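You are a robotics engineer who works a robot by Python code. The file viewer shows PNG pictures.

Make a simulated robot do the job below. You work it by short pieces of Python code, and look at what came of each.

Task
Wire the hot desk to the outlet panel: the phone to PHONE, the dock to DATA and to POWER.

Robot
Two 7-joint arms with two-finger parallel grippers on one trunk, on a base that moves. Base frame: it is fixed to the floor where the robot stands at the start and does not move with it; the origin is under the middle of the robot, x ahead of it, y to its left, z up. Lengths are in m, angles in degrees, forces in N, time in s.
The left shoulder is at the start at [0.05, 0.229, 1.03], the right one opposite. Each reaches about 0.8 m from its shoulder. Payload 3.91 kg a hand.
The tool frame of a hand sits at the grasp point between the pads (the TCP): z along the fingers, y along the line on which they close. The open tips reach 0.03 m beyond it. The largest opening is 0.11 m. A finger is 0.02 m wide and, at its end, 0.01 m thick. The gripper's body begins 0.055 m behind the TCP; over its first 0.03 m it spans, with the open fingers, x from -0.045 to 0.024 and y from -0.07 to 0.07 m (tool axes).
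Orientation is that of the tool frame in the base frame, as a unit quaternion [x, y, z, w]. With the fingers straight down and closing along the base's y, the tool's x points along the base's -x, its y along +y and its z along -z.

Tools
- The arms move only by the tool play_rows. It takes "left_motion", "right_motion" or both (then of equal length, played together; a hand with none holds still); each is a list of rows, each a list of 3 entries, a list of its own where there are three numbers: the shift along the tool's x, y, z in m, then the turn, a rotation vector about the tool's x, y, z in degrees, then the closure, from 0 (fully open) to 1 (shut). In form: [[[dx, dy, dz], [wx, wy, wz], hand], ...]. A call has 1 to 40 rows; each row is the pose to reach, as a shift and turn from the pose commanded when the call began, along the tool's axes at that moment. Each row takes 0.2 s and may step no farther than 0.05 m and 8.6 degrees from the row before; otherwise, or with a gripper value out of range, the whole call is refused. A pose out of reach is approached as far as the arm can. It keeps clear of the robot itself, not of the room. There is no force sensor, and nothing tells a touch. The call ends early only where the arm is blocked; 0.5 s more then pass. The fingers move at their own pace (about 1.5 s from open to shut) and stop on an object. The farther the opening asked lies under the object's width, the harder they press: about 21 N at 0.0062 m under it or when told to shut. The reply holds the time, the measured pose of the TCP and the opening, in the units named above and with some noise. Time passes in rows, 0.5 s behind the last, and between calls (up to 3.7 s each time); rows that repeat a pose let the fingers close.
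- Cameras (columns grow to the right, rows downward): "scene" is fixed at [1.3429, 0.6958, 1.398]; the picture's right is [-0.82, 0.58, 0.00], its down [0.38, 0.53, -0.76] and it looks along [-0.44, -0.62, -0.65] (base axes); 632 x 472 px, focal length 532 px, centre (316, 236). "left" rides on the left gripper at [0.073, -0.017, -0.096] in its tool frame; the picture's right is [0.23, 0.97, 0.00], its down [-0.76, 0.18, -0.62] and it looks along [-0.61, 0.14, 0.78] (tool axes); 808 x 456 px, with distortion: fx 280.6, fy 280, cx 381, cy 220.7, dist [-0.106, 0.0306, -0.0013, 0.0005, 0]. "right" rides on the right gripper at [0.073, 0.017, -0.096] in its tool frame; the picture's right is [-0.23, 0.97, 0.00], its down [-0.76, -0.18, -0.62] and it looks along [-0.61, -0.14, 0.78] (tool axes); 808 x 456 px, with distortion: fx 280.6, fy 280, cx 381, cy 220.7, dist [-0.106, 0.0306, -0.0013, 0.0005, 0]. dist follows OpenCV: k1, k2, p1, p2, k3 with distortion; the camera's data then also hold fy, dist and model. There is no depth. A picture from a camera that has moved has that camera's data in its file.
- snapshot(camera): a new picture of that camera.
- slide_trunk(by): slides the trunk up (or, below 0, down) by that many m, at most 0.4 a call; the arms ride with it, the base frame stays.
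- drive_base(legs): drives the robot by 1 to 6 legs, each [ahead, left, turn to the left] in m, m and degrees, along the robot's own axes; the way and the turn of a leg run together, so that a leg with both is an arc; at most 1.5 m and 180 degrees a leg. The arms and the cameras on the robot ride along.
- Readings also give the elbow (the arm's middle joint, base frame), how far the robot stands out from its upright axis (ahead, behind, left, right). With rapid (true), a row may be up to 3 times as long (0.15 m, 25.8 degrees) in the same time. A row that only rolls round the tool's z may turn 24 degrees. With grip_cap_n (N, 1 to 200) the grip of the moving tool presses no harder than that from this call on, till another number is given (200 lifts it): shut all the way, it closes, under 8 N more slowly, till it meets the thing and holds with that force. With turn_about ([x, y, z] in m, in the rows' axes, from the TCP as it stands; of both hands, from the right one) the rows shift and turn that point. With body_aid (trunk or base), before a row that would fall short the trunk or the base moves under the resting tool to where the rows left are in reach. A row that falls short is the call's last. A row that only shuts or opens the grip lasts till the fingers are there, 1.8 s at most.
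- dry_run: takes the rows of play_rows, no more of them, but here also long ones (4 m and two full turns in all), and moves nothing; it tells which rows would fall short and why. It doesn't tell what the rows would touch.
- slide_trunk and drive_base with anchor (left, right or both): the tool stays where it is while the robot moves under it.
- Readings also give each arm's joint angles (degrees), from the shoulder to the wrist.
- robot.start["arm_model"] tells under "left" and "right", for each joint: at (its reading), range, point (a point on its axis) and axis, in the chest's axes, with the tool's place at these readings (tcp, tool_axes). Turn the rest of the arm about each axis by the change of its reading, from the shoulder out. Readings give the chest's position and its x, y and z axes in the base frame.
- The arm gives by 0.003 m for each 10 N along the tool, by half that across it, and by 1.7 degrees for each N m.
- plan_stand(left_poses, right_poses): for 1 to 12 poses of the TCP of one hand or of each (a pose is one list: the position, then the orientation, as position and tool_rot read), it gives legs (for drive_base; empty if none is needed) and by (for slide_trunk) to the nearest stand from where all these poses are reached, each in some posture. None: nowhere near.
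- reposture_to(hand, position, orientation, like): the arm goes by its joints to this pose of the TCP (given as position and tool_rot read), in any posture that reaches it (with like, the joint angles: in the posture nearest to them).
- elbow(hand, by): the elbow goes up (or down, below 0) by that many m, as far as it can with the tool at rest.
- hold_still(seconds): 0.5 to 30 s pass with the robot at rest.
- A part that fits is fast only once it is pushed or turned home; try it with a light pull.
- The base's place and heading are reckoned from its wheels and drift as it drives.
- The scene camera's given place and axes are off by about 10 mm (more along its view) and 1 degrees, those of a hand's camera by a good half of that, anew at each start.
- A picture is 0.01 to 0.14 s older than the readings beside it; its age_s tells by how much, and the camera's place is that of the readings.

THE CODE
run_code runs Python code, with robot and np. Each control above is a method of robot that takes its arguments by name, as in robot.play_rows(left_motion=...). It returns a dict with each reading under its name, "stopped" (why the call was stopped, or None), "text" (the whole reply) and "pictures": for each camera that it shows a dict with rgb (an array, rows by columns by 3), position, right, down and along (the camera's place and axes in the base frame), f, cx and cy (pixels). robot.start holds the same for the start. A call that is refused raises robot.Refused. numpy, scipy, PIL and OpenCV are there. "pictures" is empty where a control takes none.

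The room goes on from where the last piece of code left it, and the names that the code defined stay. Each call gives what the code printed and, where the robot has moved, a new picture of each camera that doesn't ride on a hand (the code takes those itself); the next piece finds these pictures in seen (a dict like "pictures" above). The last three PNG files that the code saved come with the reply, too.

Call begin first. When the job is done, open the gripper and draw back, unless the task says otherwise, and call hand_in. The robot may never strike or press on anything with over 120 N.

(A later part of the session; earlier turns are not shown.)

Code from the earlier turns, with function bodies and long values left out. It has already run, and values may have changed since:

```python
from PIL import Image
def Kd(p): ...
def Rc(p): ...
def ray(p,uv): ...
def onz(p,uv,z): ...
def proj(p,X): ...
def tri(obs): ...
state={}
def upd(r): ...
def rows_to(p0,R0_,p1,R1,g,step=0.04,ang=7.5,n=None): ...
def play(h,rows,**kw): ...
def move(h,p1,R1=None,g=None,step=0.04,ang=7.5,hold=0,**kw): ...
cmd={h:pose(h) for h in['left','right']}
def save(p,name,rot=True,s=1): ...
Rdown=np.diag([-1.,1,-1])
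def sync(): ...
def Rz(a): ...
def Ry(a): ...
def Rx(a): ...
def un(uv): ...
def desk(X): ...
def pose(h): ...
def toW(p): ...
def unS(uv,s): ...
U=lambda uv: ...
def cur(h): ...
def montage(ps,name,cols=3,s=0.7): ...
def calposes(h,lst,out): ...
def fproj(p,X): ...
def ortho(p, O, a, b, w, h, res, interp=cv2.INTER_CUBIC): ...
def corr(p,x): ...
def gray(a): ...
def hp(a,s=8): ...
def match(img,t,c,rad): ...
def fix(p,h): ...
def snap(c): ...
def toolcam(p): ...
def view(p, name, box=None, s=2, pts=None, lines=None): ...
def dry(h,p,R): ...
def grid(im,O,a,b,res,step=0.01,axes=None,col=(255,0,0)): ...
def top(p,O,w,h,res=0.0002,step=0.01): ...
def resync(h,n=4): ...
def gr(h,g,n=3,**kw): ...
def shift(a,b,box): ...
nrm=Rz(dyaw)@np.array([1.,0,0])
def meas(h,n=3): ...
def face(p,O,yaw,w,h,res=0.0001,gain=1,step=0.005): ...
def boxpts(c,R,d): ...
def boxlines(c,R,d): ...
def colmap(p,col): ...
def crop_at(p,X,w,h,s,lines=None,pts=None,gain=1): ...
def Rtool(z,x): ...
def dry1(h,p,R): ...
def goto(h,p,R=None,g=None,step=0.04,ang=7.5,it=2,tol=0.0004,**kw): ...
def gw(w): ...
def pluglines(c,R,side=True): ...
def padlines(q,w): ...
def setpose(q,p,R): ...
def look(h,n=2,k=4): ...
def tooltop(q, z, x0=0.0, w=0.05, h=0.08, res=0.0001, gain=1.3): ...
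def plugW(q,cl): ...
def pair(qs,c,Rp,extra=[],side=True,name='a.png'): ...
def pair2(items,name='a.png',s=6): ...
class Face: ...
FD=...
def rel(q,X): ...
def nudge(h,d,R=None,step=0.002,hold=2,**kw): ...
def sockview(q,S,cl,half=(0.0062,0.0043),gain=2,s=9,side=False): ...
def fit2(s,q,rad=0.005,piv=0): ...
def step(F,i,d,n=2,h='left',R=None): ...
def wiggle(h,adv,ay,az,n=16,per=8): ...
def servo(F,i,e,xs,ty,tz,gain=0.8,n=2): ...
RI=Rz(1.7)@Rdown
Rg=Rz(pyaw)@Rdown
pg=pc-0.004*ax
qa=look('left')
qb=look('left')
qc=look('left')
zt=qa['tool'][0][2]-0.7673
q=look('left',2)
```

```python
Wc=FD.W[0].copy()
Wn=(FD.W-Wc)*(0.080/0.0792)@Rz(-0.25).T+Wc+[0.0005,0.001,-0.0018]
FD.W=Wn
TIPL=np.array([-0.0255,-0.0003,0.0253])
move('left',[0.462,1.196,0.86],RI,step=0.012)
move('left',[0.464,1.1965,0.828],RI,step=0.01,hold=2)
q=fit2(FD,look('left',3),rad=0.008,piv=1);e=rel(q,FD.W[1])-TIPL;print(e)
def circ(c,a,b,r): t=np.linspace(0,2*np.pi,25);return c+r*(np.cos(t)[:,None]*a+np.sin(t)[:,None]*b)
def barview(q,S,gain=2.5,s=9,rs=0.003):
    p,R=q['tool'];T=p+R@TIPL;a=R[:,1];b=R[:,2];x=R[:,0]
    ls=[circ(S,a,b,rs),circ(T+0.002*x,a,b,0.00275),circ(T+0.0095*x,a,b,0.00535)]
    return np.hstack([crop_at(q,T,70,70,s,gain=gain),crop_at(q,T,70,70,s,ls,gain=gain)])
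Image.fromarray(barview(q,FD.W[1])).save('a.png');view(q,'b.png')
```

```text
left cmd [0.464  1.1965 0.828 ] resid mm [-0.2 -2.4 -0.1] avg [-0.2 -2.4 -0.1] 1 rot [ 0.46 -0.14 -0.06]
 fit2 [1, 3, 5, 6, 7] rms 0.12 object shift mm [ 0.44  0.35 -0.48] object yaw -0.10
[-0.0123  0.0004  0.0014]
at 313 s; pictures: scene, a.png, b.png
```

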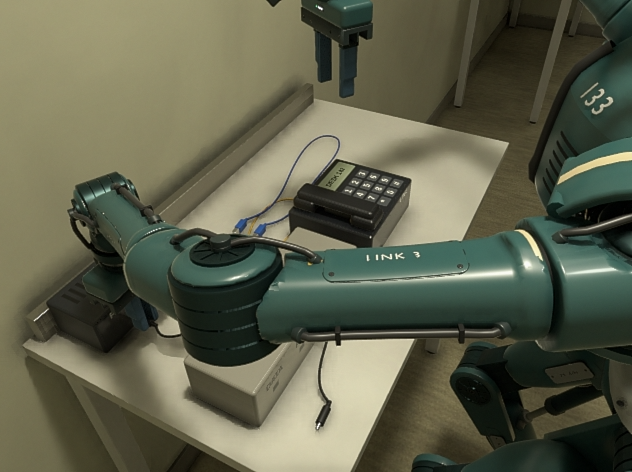

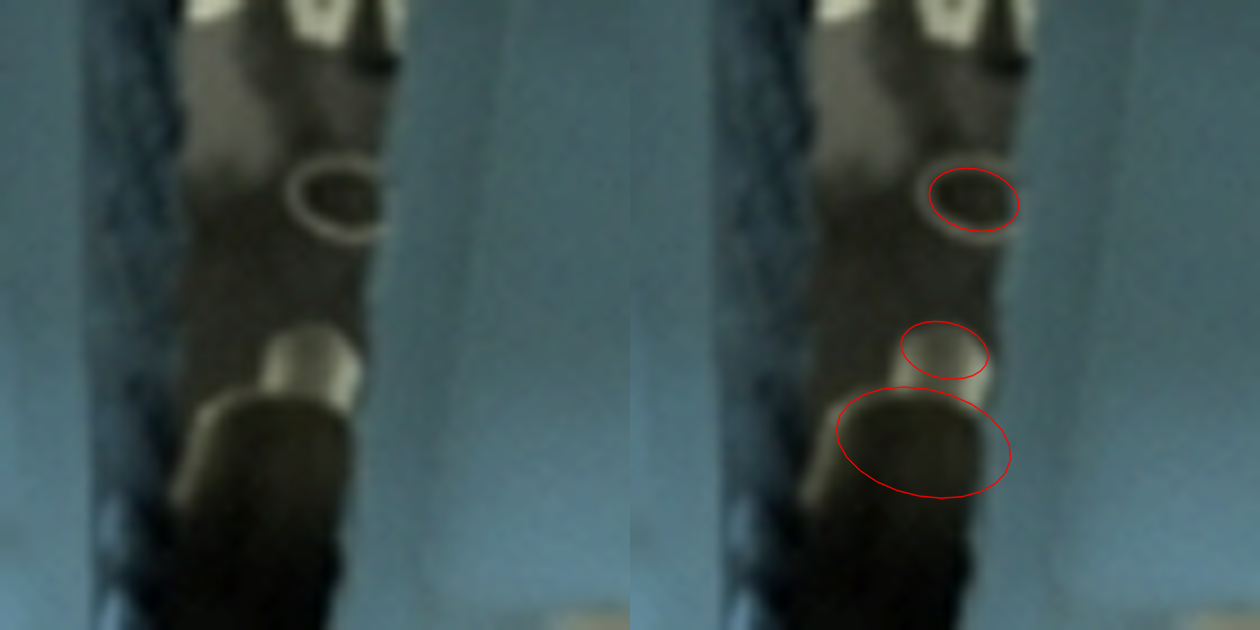

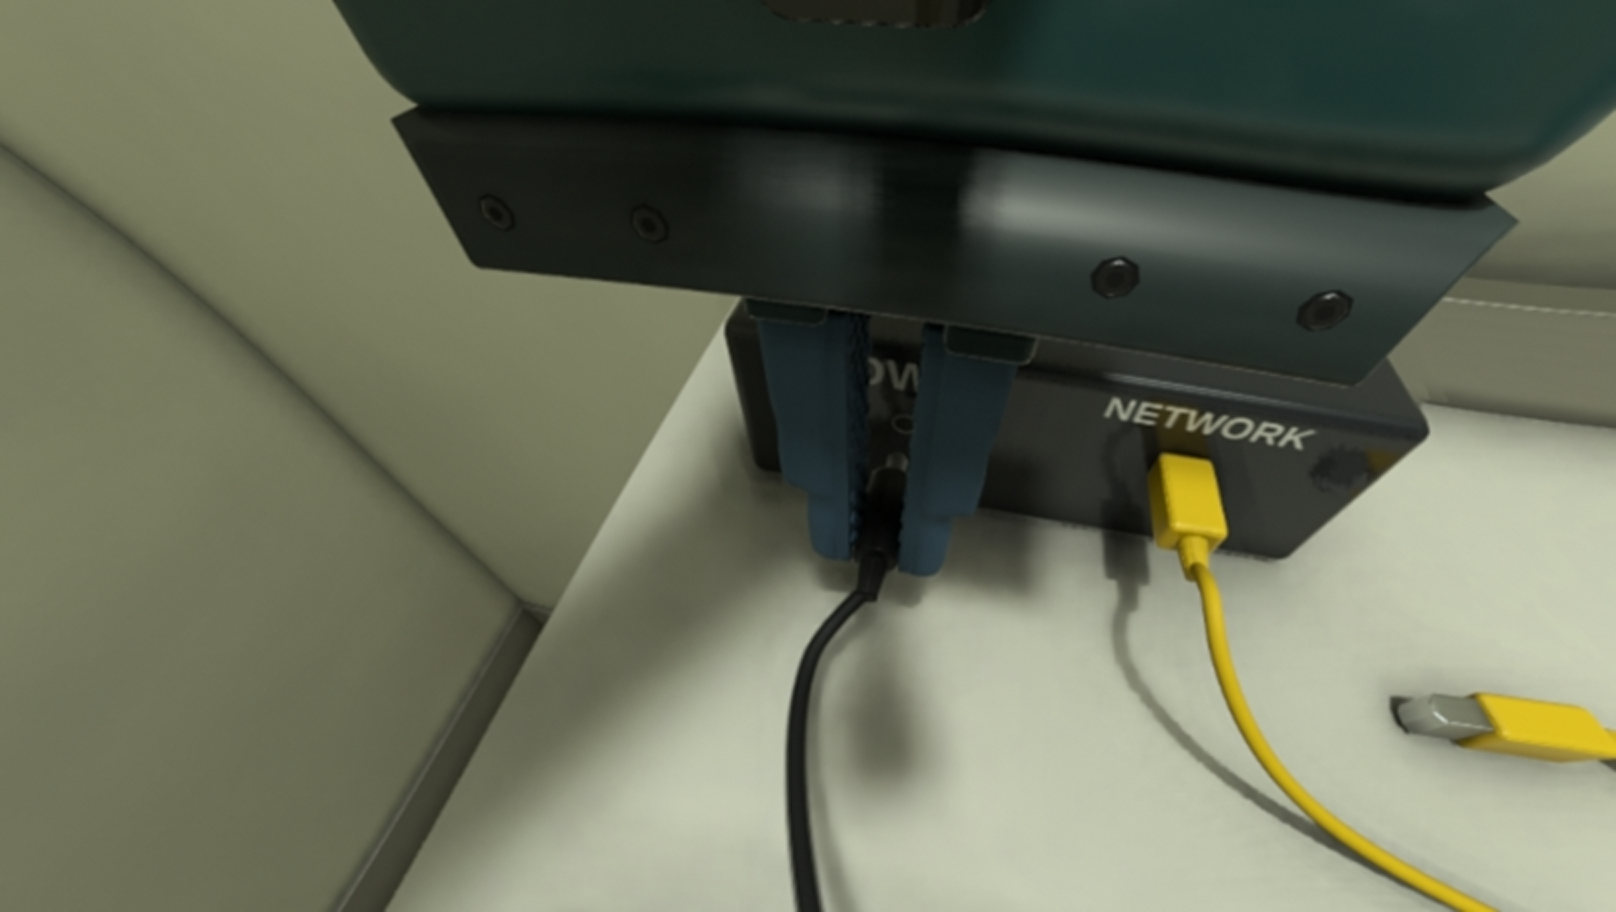

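```python
_obs=Face.obs
def obs2(s,q,rad=0.005,thr=0.7,P=None):
    o=_obs(s,q,rad,thr,P);return {k:v for k,v in o.items() if k not in getattr(s,'skip',())}
Face.obs=obs2
FD.skip=(0,1)
TIPL=np.array([-0.0252,-0.0002,0.0254])
q,e=servo(FD,1,e,[-0.007,-0.004,-0.002],0,0,gain=0.7)
i1=barview(q,FD.W[1])
q,e=servo(FD,1,e,[-0.0005],0,0,gain=0.5)
Image.fromarray(np.vstack([i1,barview(q,FD.W[1])])).save('a.png')
```

```text
left cmd [0.4693 1.197  0.827 ] resid mm [-0.5 -2.3  0.8] avg [-0.3 -2.3  0.4] 2 rot [ 0.36 -0.17 -0.01]
 fit2 [3, 5, 6, 7] rms 0.01 object shift mm [ 0.12  1.16 -0.82] object yaw 0.08
   socket - tip (tool) mm [-7.1   0.8   1.12]
left cmd [0.4724 1.1976 0.8262] resid mm [ 0.1 -2.   0.9] avg [-0.2 -2.2  0.6] 3 rot [ 0.42 -0.11 -0.05]
 fit2 [3, 5, 6, 7] rms 0.01 object shift mm [-0.37  0.62 -0.57] object yaw -0.02
   socket - tip (tool) mm [-3.36 -0.39  0.21]
left cmd [0.4738 1.1974 0.8261] resid mm [-0.5 -2.3  0.7] avg [-0.3 -2.3  0.6] 4 rot [ 0.39 -0.2  -0.02]
 fit2 [3, 5, 6, 7] rms 0.02 object shift mm [-0.24  0.63 -0.67] object yaw 0.03
   socket - tip (tool) mm [-2.19 -0.08  0.25]
left cmd [0.4754 1.1974 0.826 ] resid mm [-1.3 -0.9 -0.3] avg [-0.5 -1.9  0.5] 4 rot [ 0.35 -0.07  0.04]
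 fit2 [3, 5, 6, 7] rms 0.02 object shift mm [-0.43  0.26  0.15] object yaw 0.14
   socket - tip (tool) mm [-0.61 -0.8  -0.82]
at 317 s; pictures: scene, a.png
```

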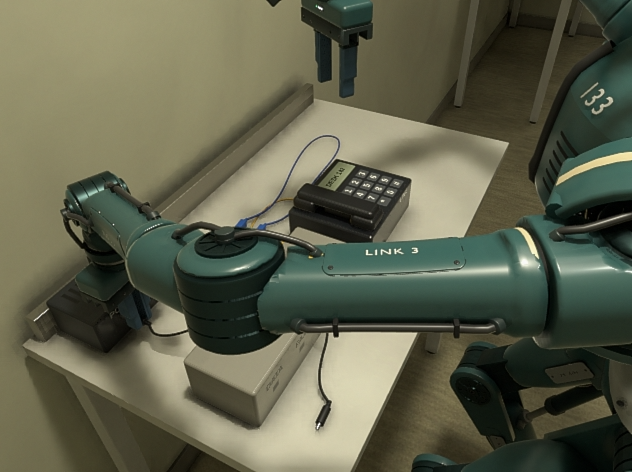

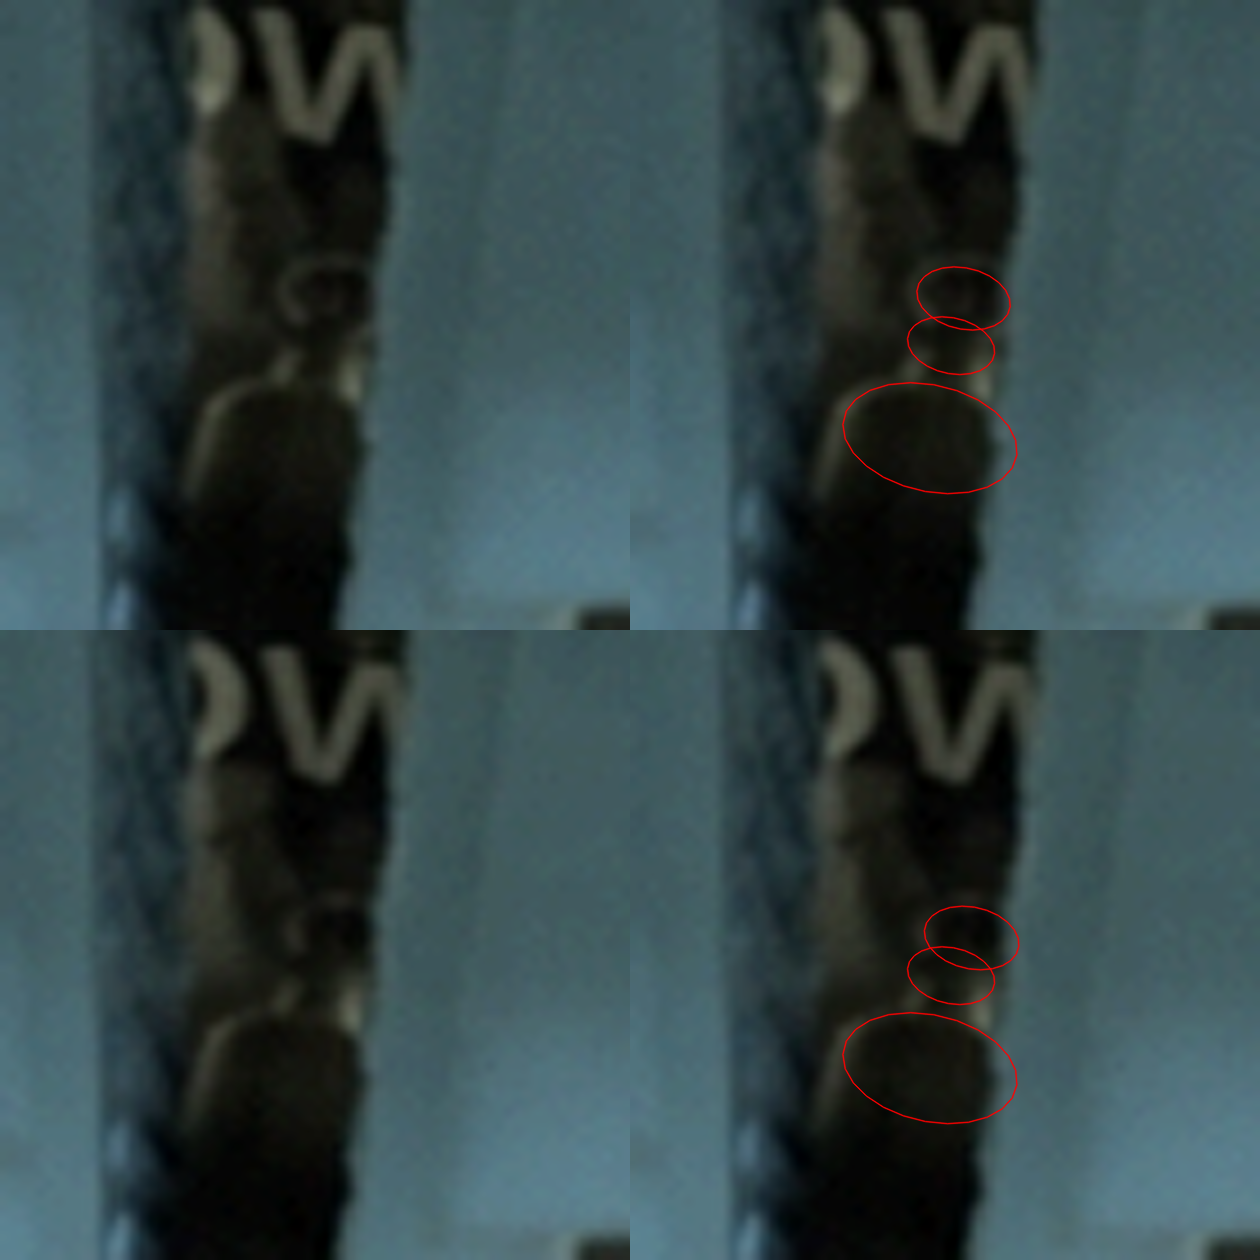

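```python
q,e=step(FD,1,[-0.0015,-0.0003,-0.0004])
x0=cmd['left'][0][0]-e[0]
ims=[]
for i in range(9):
    q,e=step(FD,1,[-0.0015,0,0]);lag=cmd['left'][0][0]-x0-e[0];print('      lag mm %.1f'%(lag*1000))
    if i==1: ims.append(barview(q,FD.W[1],gain=3))
    if lag>0.004: break
ims.append(barview(q,FD.W[1],gain=3))
Image.fromarray(np.vstack(ims)).save('a.png');view(q,'b.png',(320,130,720,330),4)
```

```text
left cmd [0.4769 1.1971 0.8264] resid mm [ 0.5 -2.1  1. ] avg [-0.3 -1.8  0.6] 4 rot [ 0.37 -0.2  -0.06]
 fit2 [3, 5, 6, 7] rms 0.02 object shift mm [ 0.22  0.87 -0.31] object yaw -0.01
   socket - tip (tool) mm [0.52 0.09 0.13]
left cmd [0.4784 1.1972 0.8264] resid mm [-0.6 -2.2  1.1] avg [-0.5 -1.9  0.6] 4 rot [ 0.25  0.11 -0.1 ]
 fit2 [5, 6, 7] rms 0.03 object shift mm [ 0.49  0.72 -0.48] object yaw 0.01
   socket - tip (tool) mm [1.43 0.02 0.21]
      lag mm 0.6
left cmd [0.4799 1.1972 0.8264] resid mm [-1.  -2.9  1.1] avg [-0.6 -2.   0.7] 4 rot [0.4  0.24 0.03]
 fit2 [5, 6, 7] rms 0.02 object shift mm [ 0.83  0.69 -0.63] object yaw -0.01
   socket - tip (tool) mm [ 2.4  -0.02  0.41]
      lag mm 1.1
left cmd [0.4814 1.1973 0.8264] resid mm [-1.8 -1.4  1.1] avg [-0.7 -2.1  1.1] 4 rot [ 0.42  0.34 -0.03]
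 fit2 [5, 6, 7] rms 0.02 object shift mm [ 1.29  0.55 -0.42] object yaw -0.10
   socket - tip (tool) mm [ 3.27 -0.04  0.5 ]
      lag mm 1.7
left cmd [0.4829 1.1973 0.8264] resid mm [-1.9 -2.   0.7] avg [-1.3 -2.1  1. ] 4 rot [ 0.37  0.49 -0.04]
 fit2 [5, 6, 7] rms 0.02 object shift mm [ 1.01  0.71 -0.31] object yaw -0.02
   socket - tip (tool) mm [4.38 0.11 0.28]
      lag mm 2.1
left cmd [0.4844 1.1974 0.8264] resid mm [-3.  -1.8  0.7] avg [-1.9 -2.   0.9] 4 rot [ 0.35  0.66 -0.01]
 fit2 [5, 6, 7] rms 0.02 object shift mm [ 1.18  0.87 -0.35] object yaw 0.03
   socket - tip (tool) mm [5.04 0.16 0.19]
      lag mm 3.0
left cmd [0.4859 1.1974 0.8264] resid mm [-2.1 -2.5  0.9] avg [-2.2 -1.9  0.9] 4 rot [ 0.33  0.62 -0.02]
 fit2 [5, 6, 7] rms 0.02 object shift mm [ 0.13  1.05 -0.25] object yaw -0.01
   socket - tip (tool) mm [7.34 0.28 0.08]
      lag mm 2.2
left cmd [0.4874 1.1974 0.8264] resid mm [-2.4 -2.2  0.5] avg [-2.4 -2.1  0.7] 4 rot [0.43 0.46 0.07]
 fit2 [5, 6, 7] rms 0.03 object shift mm [ 0.17  0.87 -0.53] object yaw -0.10
   socket - tip (tool) mm [8.71 0.22 0.27]
      lag mm 2.3
left cmd [0.4889 1.1975 0.8264] resid mm [-2.2 -1.8  1.3] avg [-2.4 -2.1  0.9] 4 rot [0.34 0.55 0.08]
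 fit2 [5, 6, 7] rms 0.03 object shift mm [ 0.77  0.89 -0.43] object yaw 0.03
   socket - tip (tool) mm [9.49 0.2  0.31]
      lag mm 3.0
left cmd [0.4904 1.1975 0.8264] resid mm [-3.6 -1.9  1.4] avg [-2.6 -2.1  1. ] 4 rot [0.35 0.69 0.05]
 fit2 [5, 6, 7] rms 0.04 object shift mm [ 2.16  0.87 -0.41] object yaw -0.01
   socket - tip (tool) mm [9.37 0.14 0.41]
      lag mm 4.6
at 324 s; pictures: scene, a.png, b.png
```

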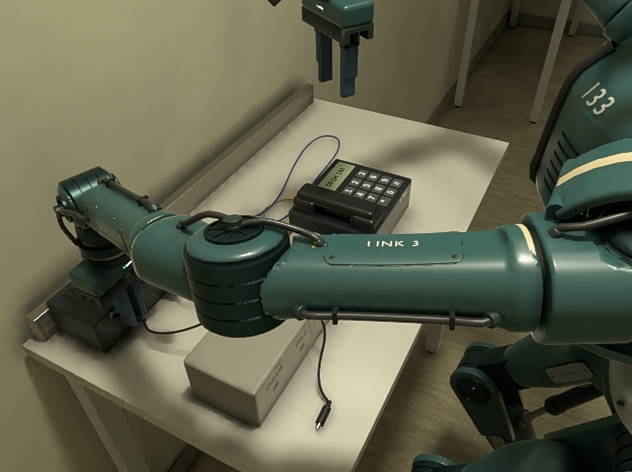

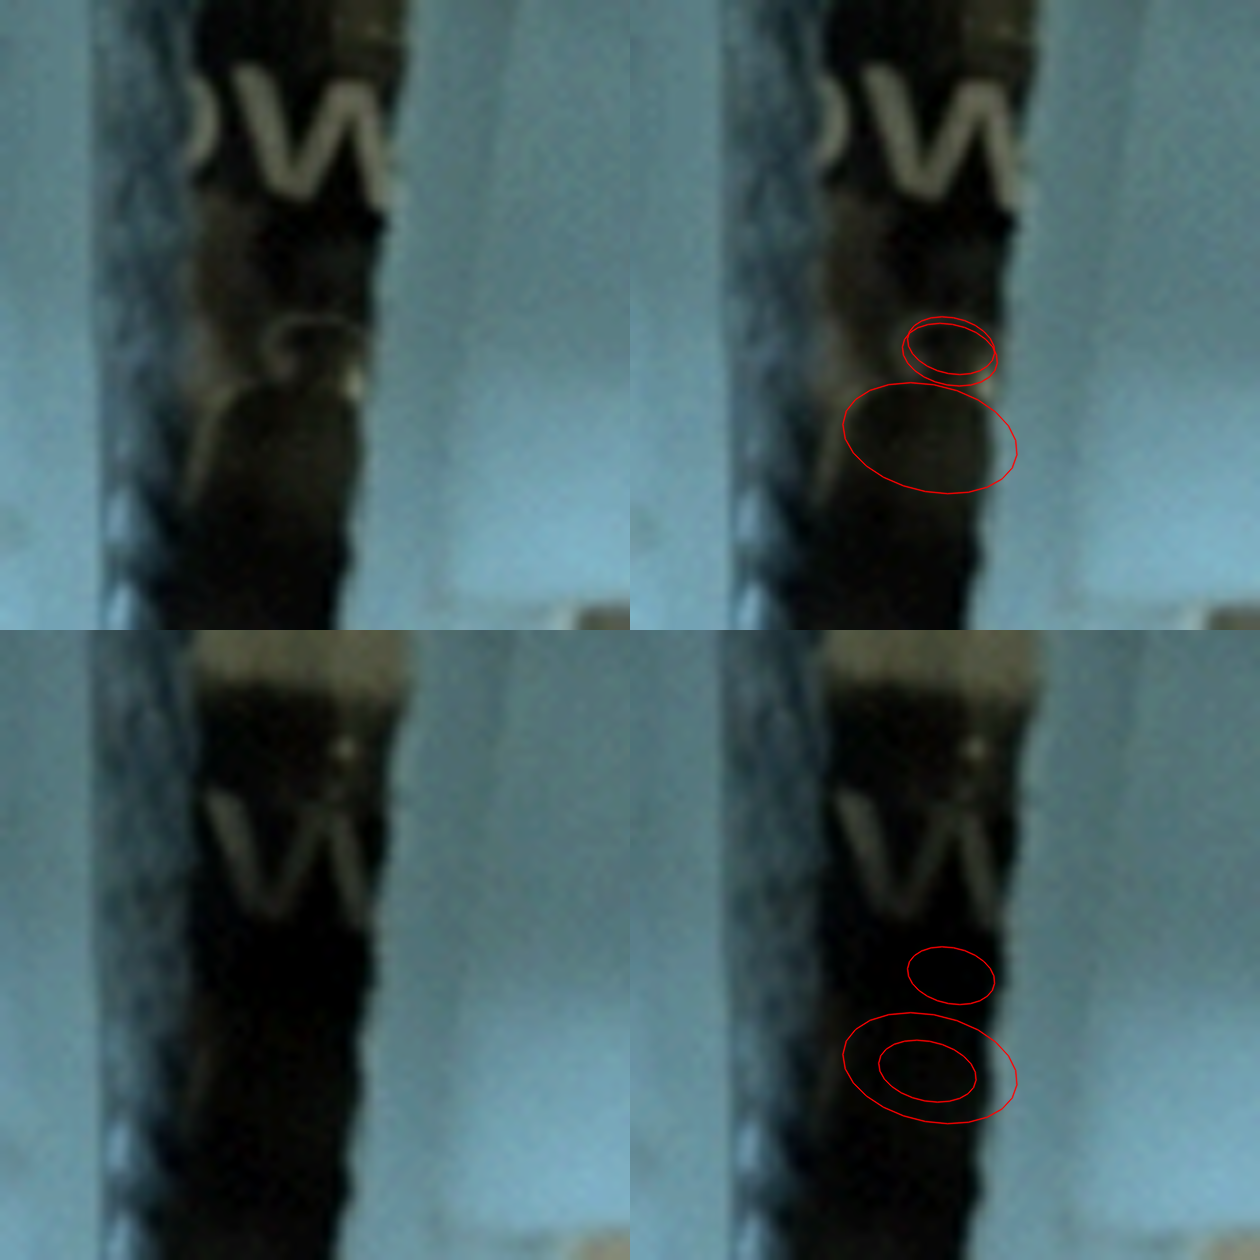

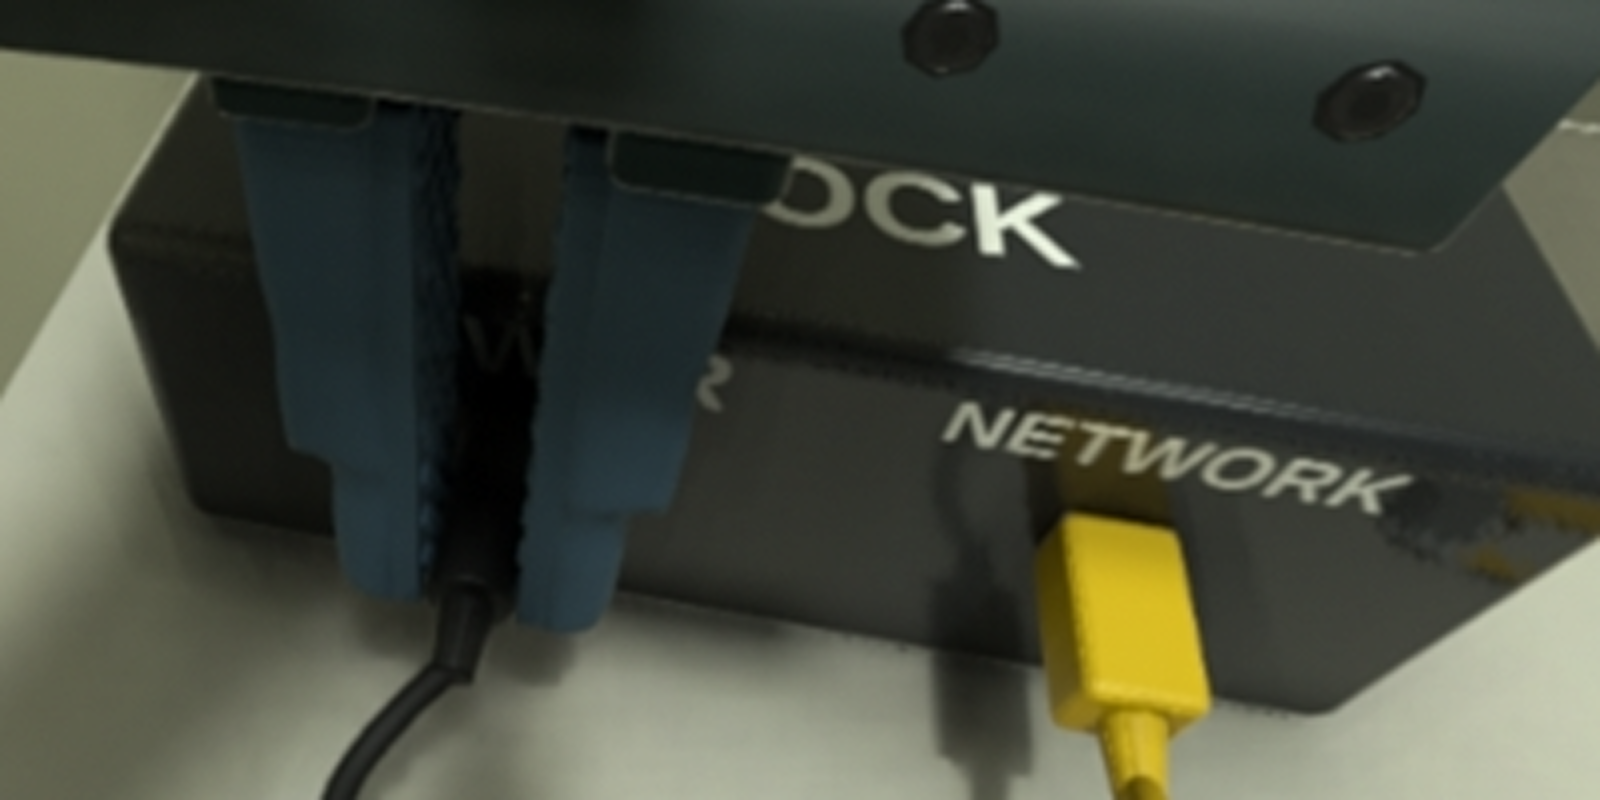

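```python
q,e=step(FD,1,[0.0045,0,0])
q,e=step(FD,1,[0.003,0,0])
q,e=step(FD,1,[-0.0065,0,0])
q,e=step(FD,1,[0.0035,0,0])
gr('left',gw(0.04),3)
nudge('left',[0.003,0,-0.06],step=0.012)
move('left',[0.53,1.17,0.90],Rz(1.7)@Rdown,gw(0.11),step=0.02,hold=2)
q=look('left',3);view(q,'b.png')
Image.fromarray(np.clip(top(q,[0.49,1.155,0.802],0.14,0.08,0.0001,0.005)*1.6,0,255).astype(np.uint8)).save('a.png')
```

```text
left cmd [0.4859 1.1974 0.8264] resid mm [ 0.4 -1.5  1.3] avg [-2.  -1.8  1.1] 4 rot [0.39 0.06 0.01]
 fit2 [5, 6, 7] rms 0.03 object shift mm [-1.28  0.95 -0.26] object yaw -0.09
   socket - tip (tool) mm [9.25 0.1  0.52]
left cmd [0.4829 1.1973 0.8264] resid mm [ 2.9 -1.6  1. ] avg [-0.6 -1.7  1.3] 4 rot [ 0.39 -0.43 -0.03]
 fit2 [5, 6, 7] rms 0.03 object shift mm [-2.99  1.1   0.26] object yaw 0.01
   socket - tip (tool) mm [9.5  0.21 0.28]
left cmd [0.4894 1.1975 0.8264] resid mm [-2.9 -1.7  1.1] avg [-0.8 -1.7  1.2] 4 rot [0.51 0.74 0.04]
 fit2 [5, 6, 7] rms 0.05 object shift mm [ 3.23  1.18 -0.63] object yaw -0.10
   socket - tip (tool) mm [ 9.07 -0.01  0.77]
left cmd [0.4859 1.1974 0.8264] resid mm [ 0.2 -1.6  0.9] avg [ 0.2 -1.6  1.1] 4 rot [ 0.37  0.03 -0.06]
 fit2 [5, 6, 7] rms 0.01 object shift mm [ 0.68  1.2  -0.15] object yaw -0.08
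   socket - tip (tool) mm [9.41 0.16 0.38]
width 0.0396
left cmd [0.53 1.17 0.9 ] resid mm [-0.7 -0.8 -0.5] avg [-0.7 -0.8 -0.5] 1 rot [ 0.32 -0.29  0.  ]
at 332 s; pictures: scene, b.png, a.png
```

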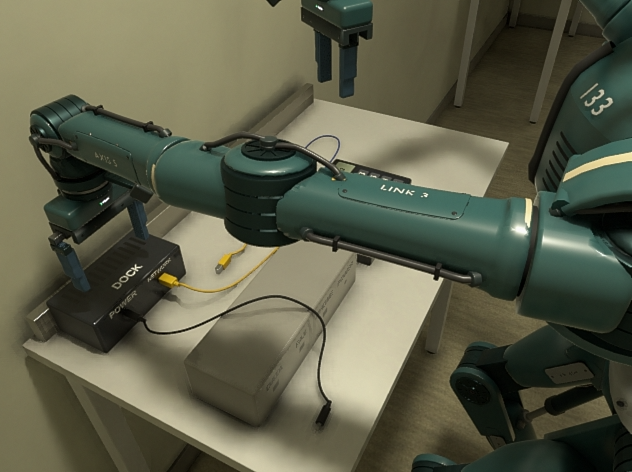

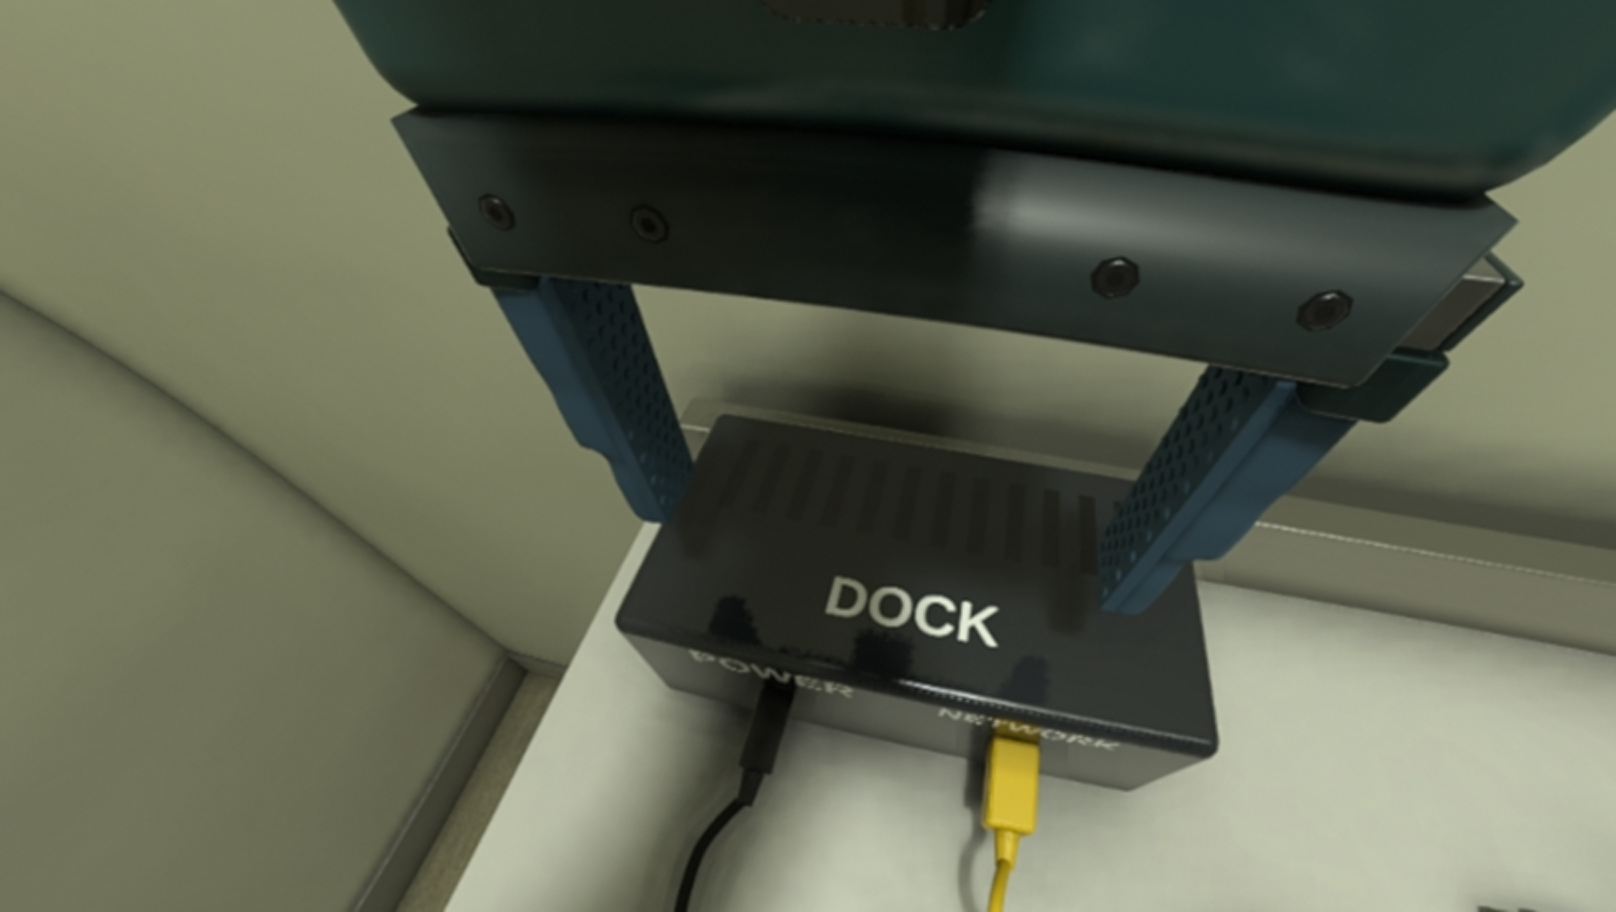

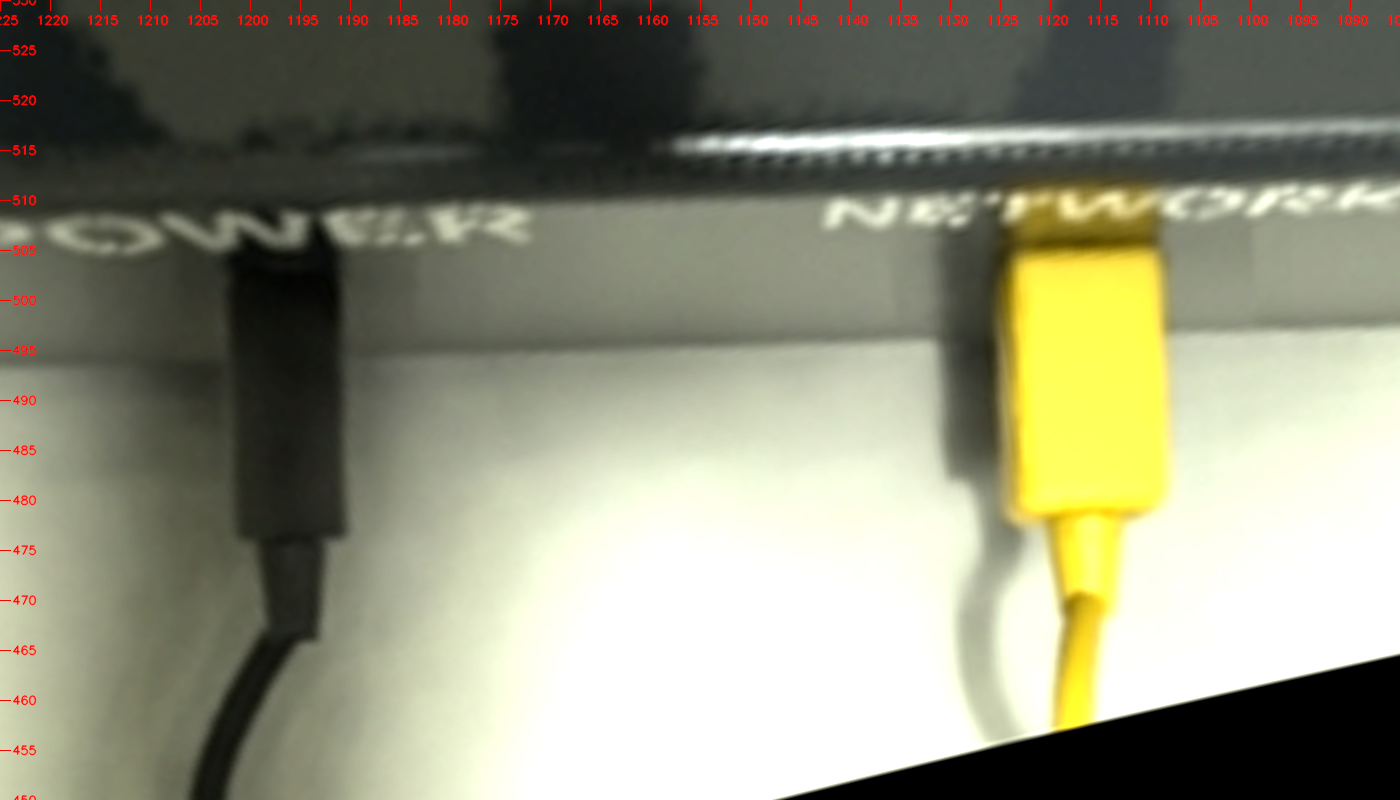

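```python
RG=Rz(1.8)@Ry(-10)@Rz(90)@Rdown
cs,sn=np.cos(np.radians(10)),np.sin(np.radians(10))
pG=np.array([0.6023+0.003+0.002-0.055*cs-0.03*sn,1.156,0.816-0.055*sn+0.03*cs]);print(pG)
pU=pG-RG[:,2]*0.05
move('left',[0.50,1.16,0.92],RG,step=0.02,ang=6)
print(dry1('left',pU,RG));print(dry1('left',pG,RG))
move('left',pU,RG,step=0.015,hold=2);q=look('left',2)
move('left',pG-RG[:,2]*0.036,RG,step=0.015,hold=2);q=look('left',2)
Image.fromarray(top(q,[0.56,1.16,0.828],0.2,0.16,0.0002,0.01)).save('a.png');view(q,'b.png')
```

```text
[0.5479 1.156  0.836 ]
every row is in reach
every row is in reach
left cmd [0.5392 1.1557 0.8852] resid mm [-2.3 -2.2 -0.8] avg [-2.3 -2.2 -0.8] 1 rot [ 0.07 -0.08 -0.13]
left cmd [0.5417 1.1558 0.8714] resid mm [-0.5 -2.3 -0.3] avg [-1.4 -2.3 -0.5] 2 rot [ 0.23 -0.16 -0.02]
at 338 s; pictures: scene, a.png, b.png
```

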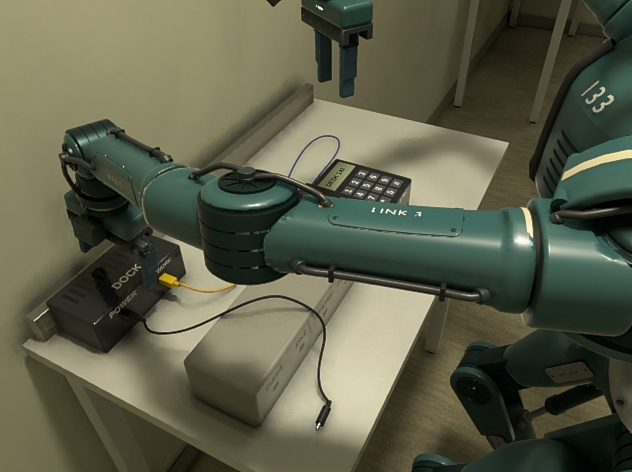

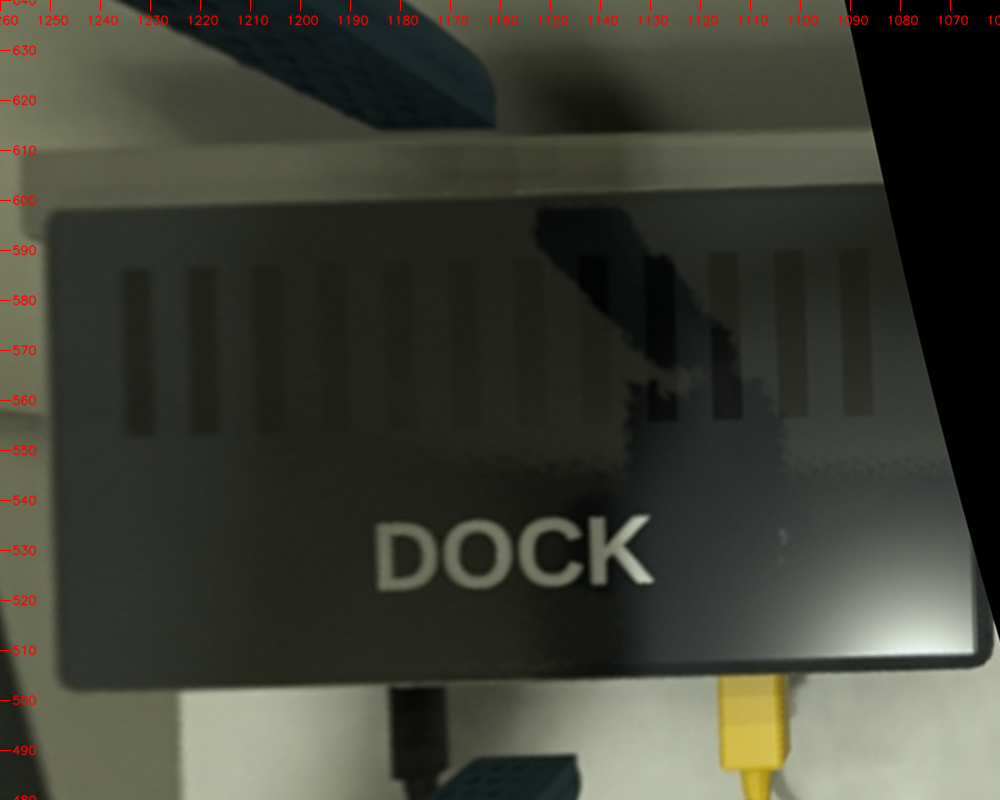

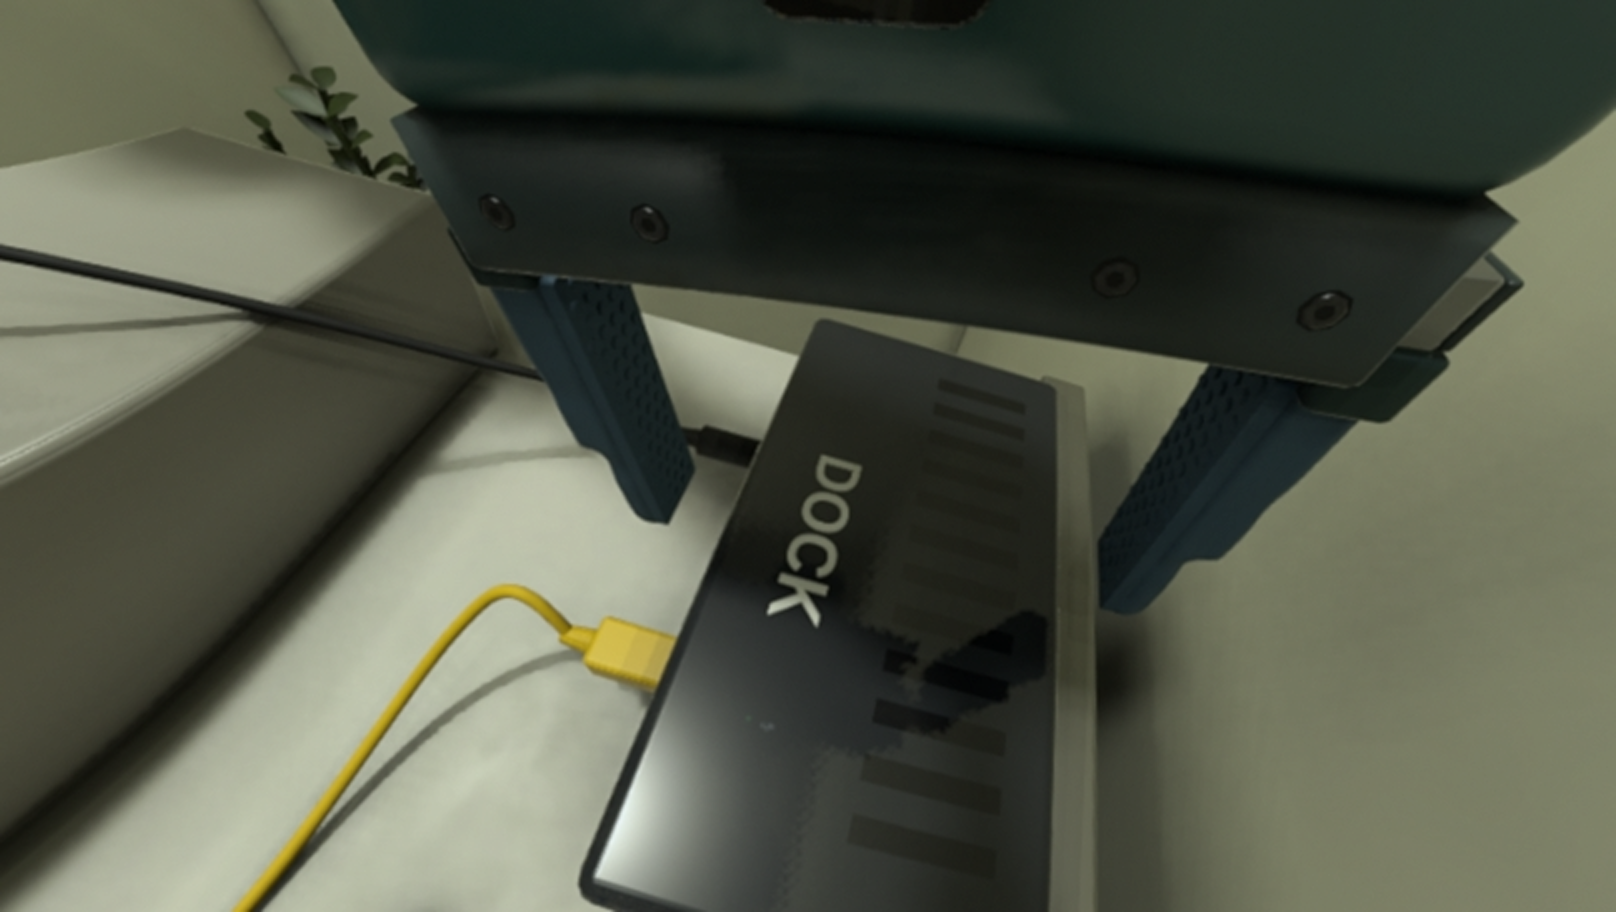

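```python
move('left',pG+[0.0012,0.002,0.001],RG,step=0.006,hold=2);q=look('left',1)
gr('left',1,6,grip_cap_n=8)
q=look('left',1);i1=top(q,[0.55,1.16,0.828],0.2,0.14,0.00025,0.02)
move('left',cmd['left'][0]-nrm*0.04,RG,step=0.003,hold=2);q=look('left',1);i2=top(q,[0.51,1.16,0.828],0.2,0.14,0.00025,0.02)
Image.fromarray(np.vstack([i1,i2])).save('a.png');view(q,'b.png')
```

```text
left cmd [0.5491 1.158  0.837 ] resid mm [-0.7 -3.2  2.7] avg [-1.2 -2.6  0.6] 3 rot [ 0.2  -0.14 -0.06]
width 0.1028
left cmd [0.5491 1.158  0.837 ] resid mm [-0.5 -3.1  3. ] avg [-1.  -2.7  1.2] 4 rot [ 0.18 -0.13 -0.08]
left cmd [0.5091 1.1567 0.837 ] resid mm [-0.8 -2.3  1.9] avg [-0.6 -2.7  1.8] 4 rot [ 0.11 -0.27  0.03]
at 345 s; pictures: scene, a.png, b.png
```

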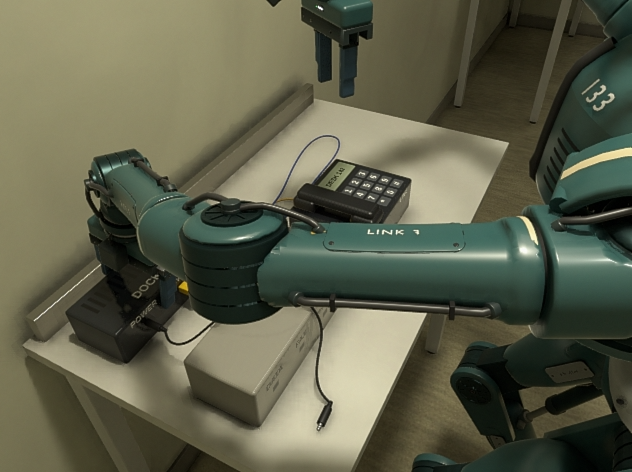

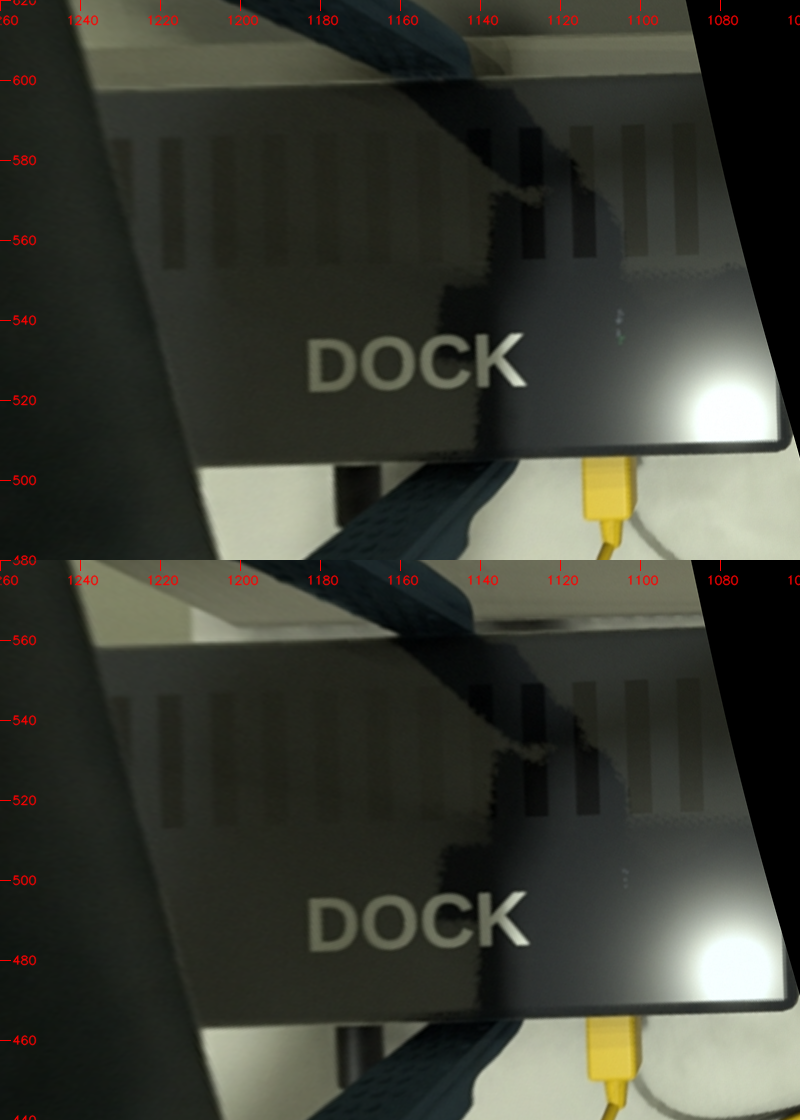

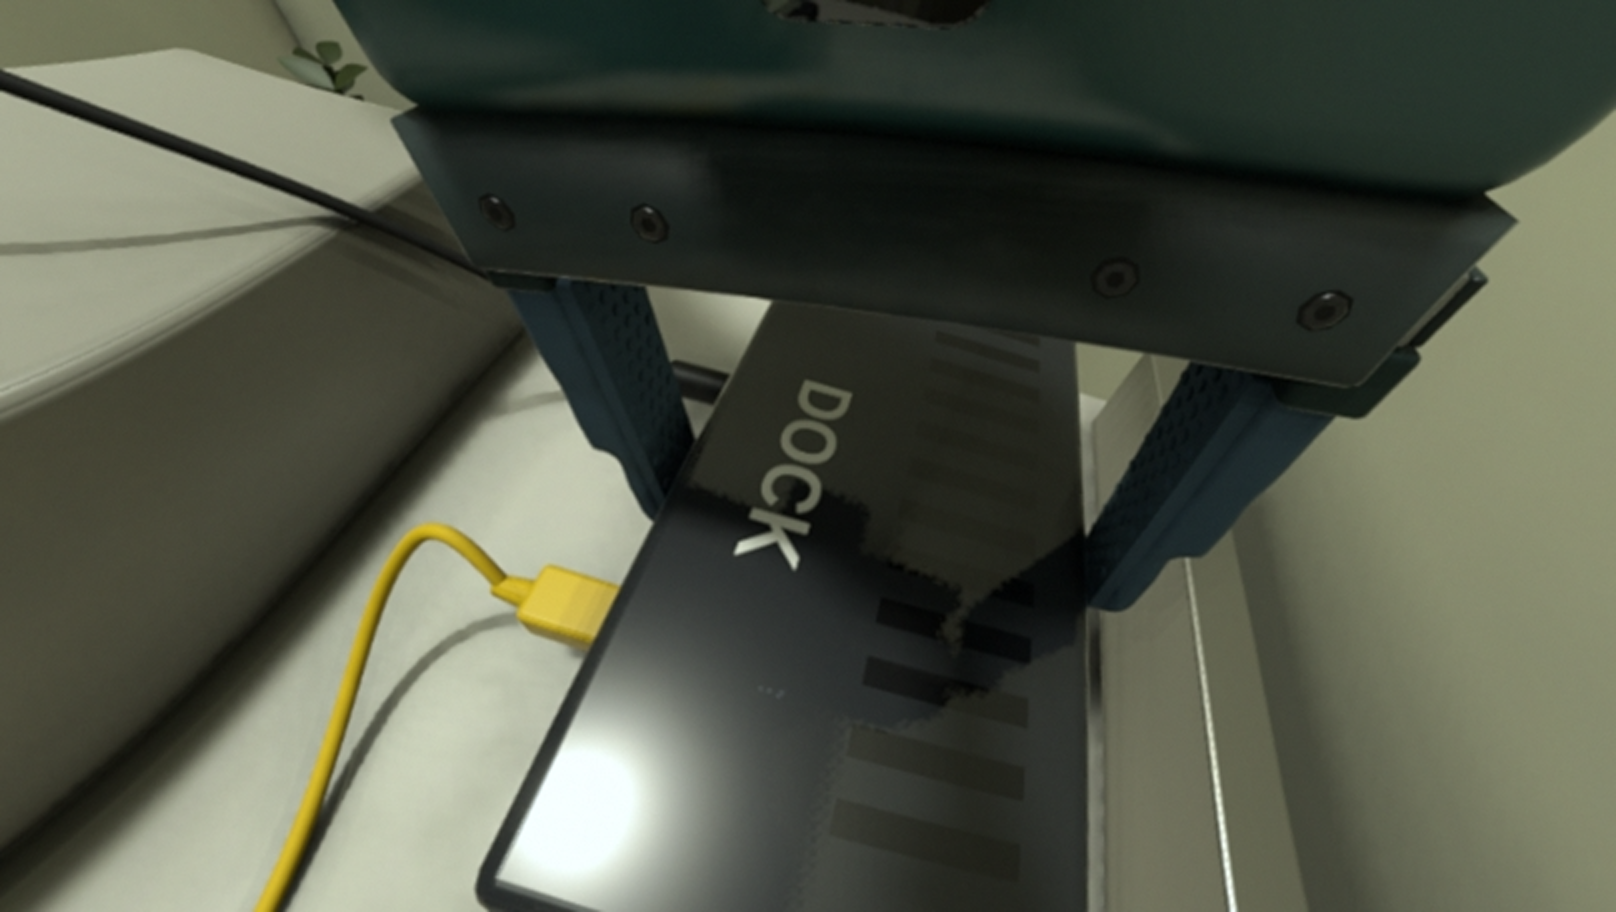

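```python
move('left',cmd['left'][0]-nrm*0.039,RG,step=0.003,hold=2)
gr('left',0,3,grip_cap_n=200)
nudge('left',[0,0,-0.07],step=0.01)
move('left',[0.44,1.13,0.98],Rdown,step=0.02,hold=2)
q=look('left',2);view(q,'b.png')
Image.fromarray(top(q,[0.44,1.14,0.828],0.28,0.2,0.0004,0.02)).save('a.png')
```

```text
width 0.1099
left cmd [0.44 1.13 0.98] resid mm [-0.3 -1.2 -0.4] avg [-0.3 -1.2 -0.4] 1 rot [ 0.39 -0.28 -0.08]
at 354 s; pictures: scene, b.png, a.png
```

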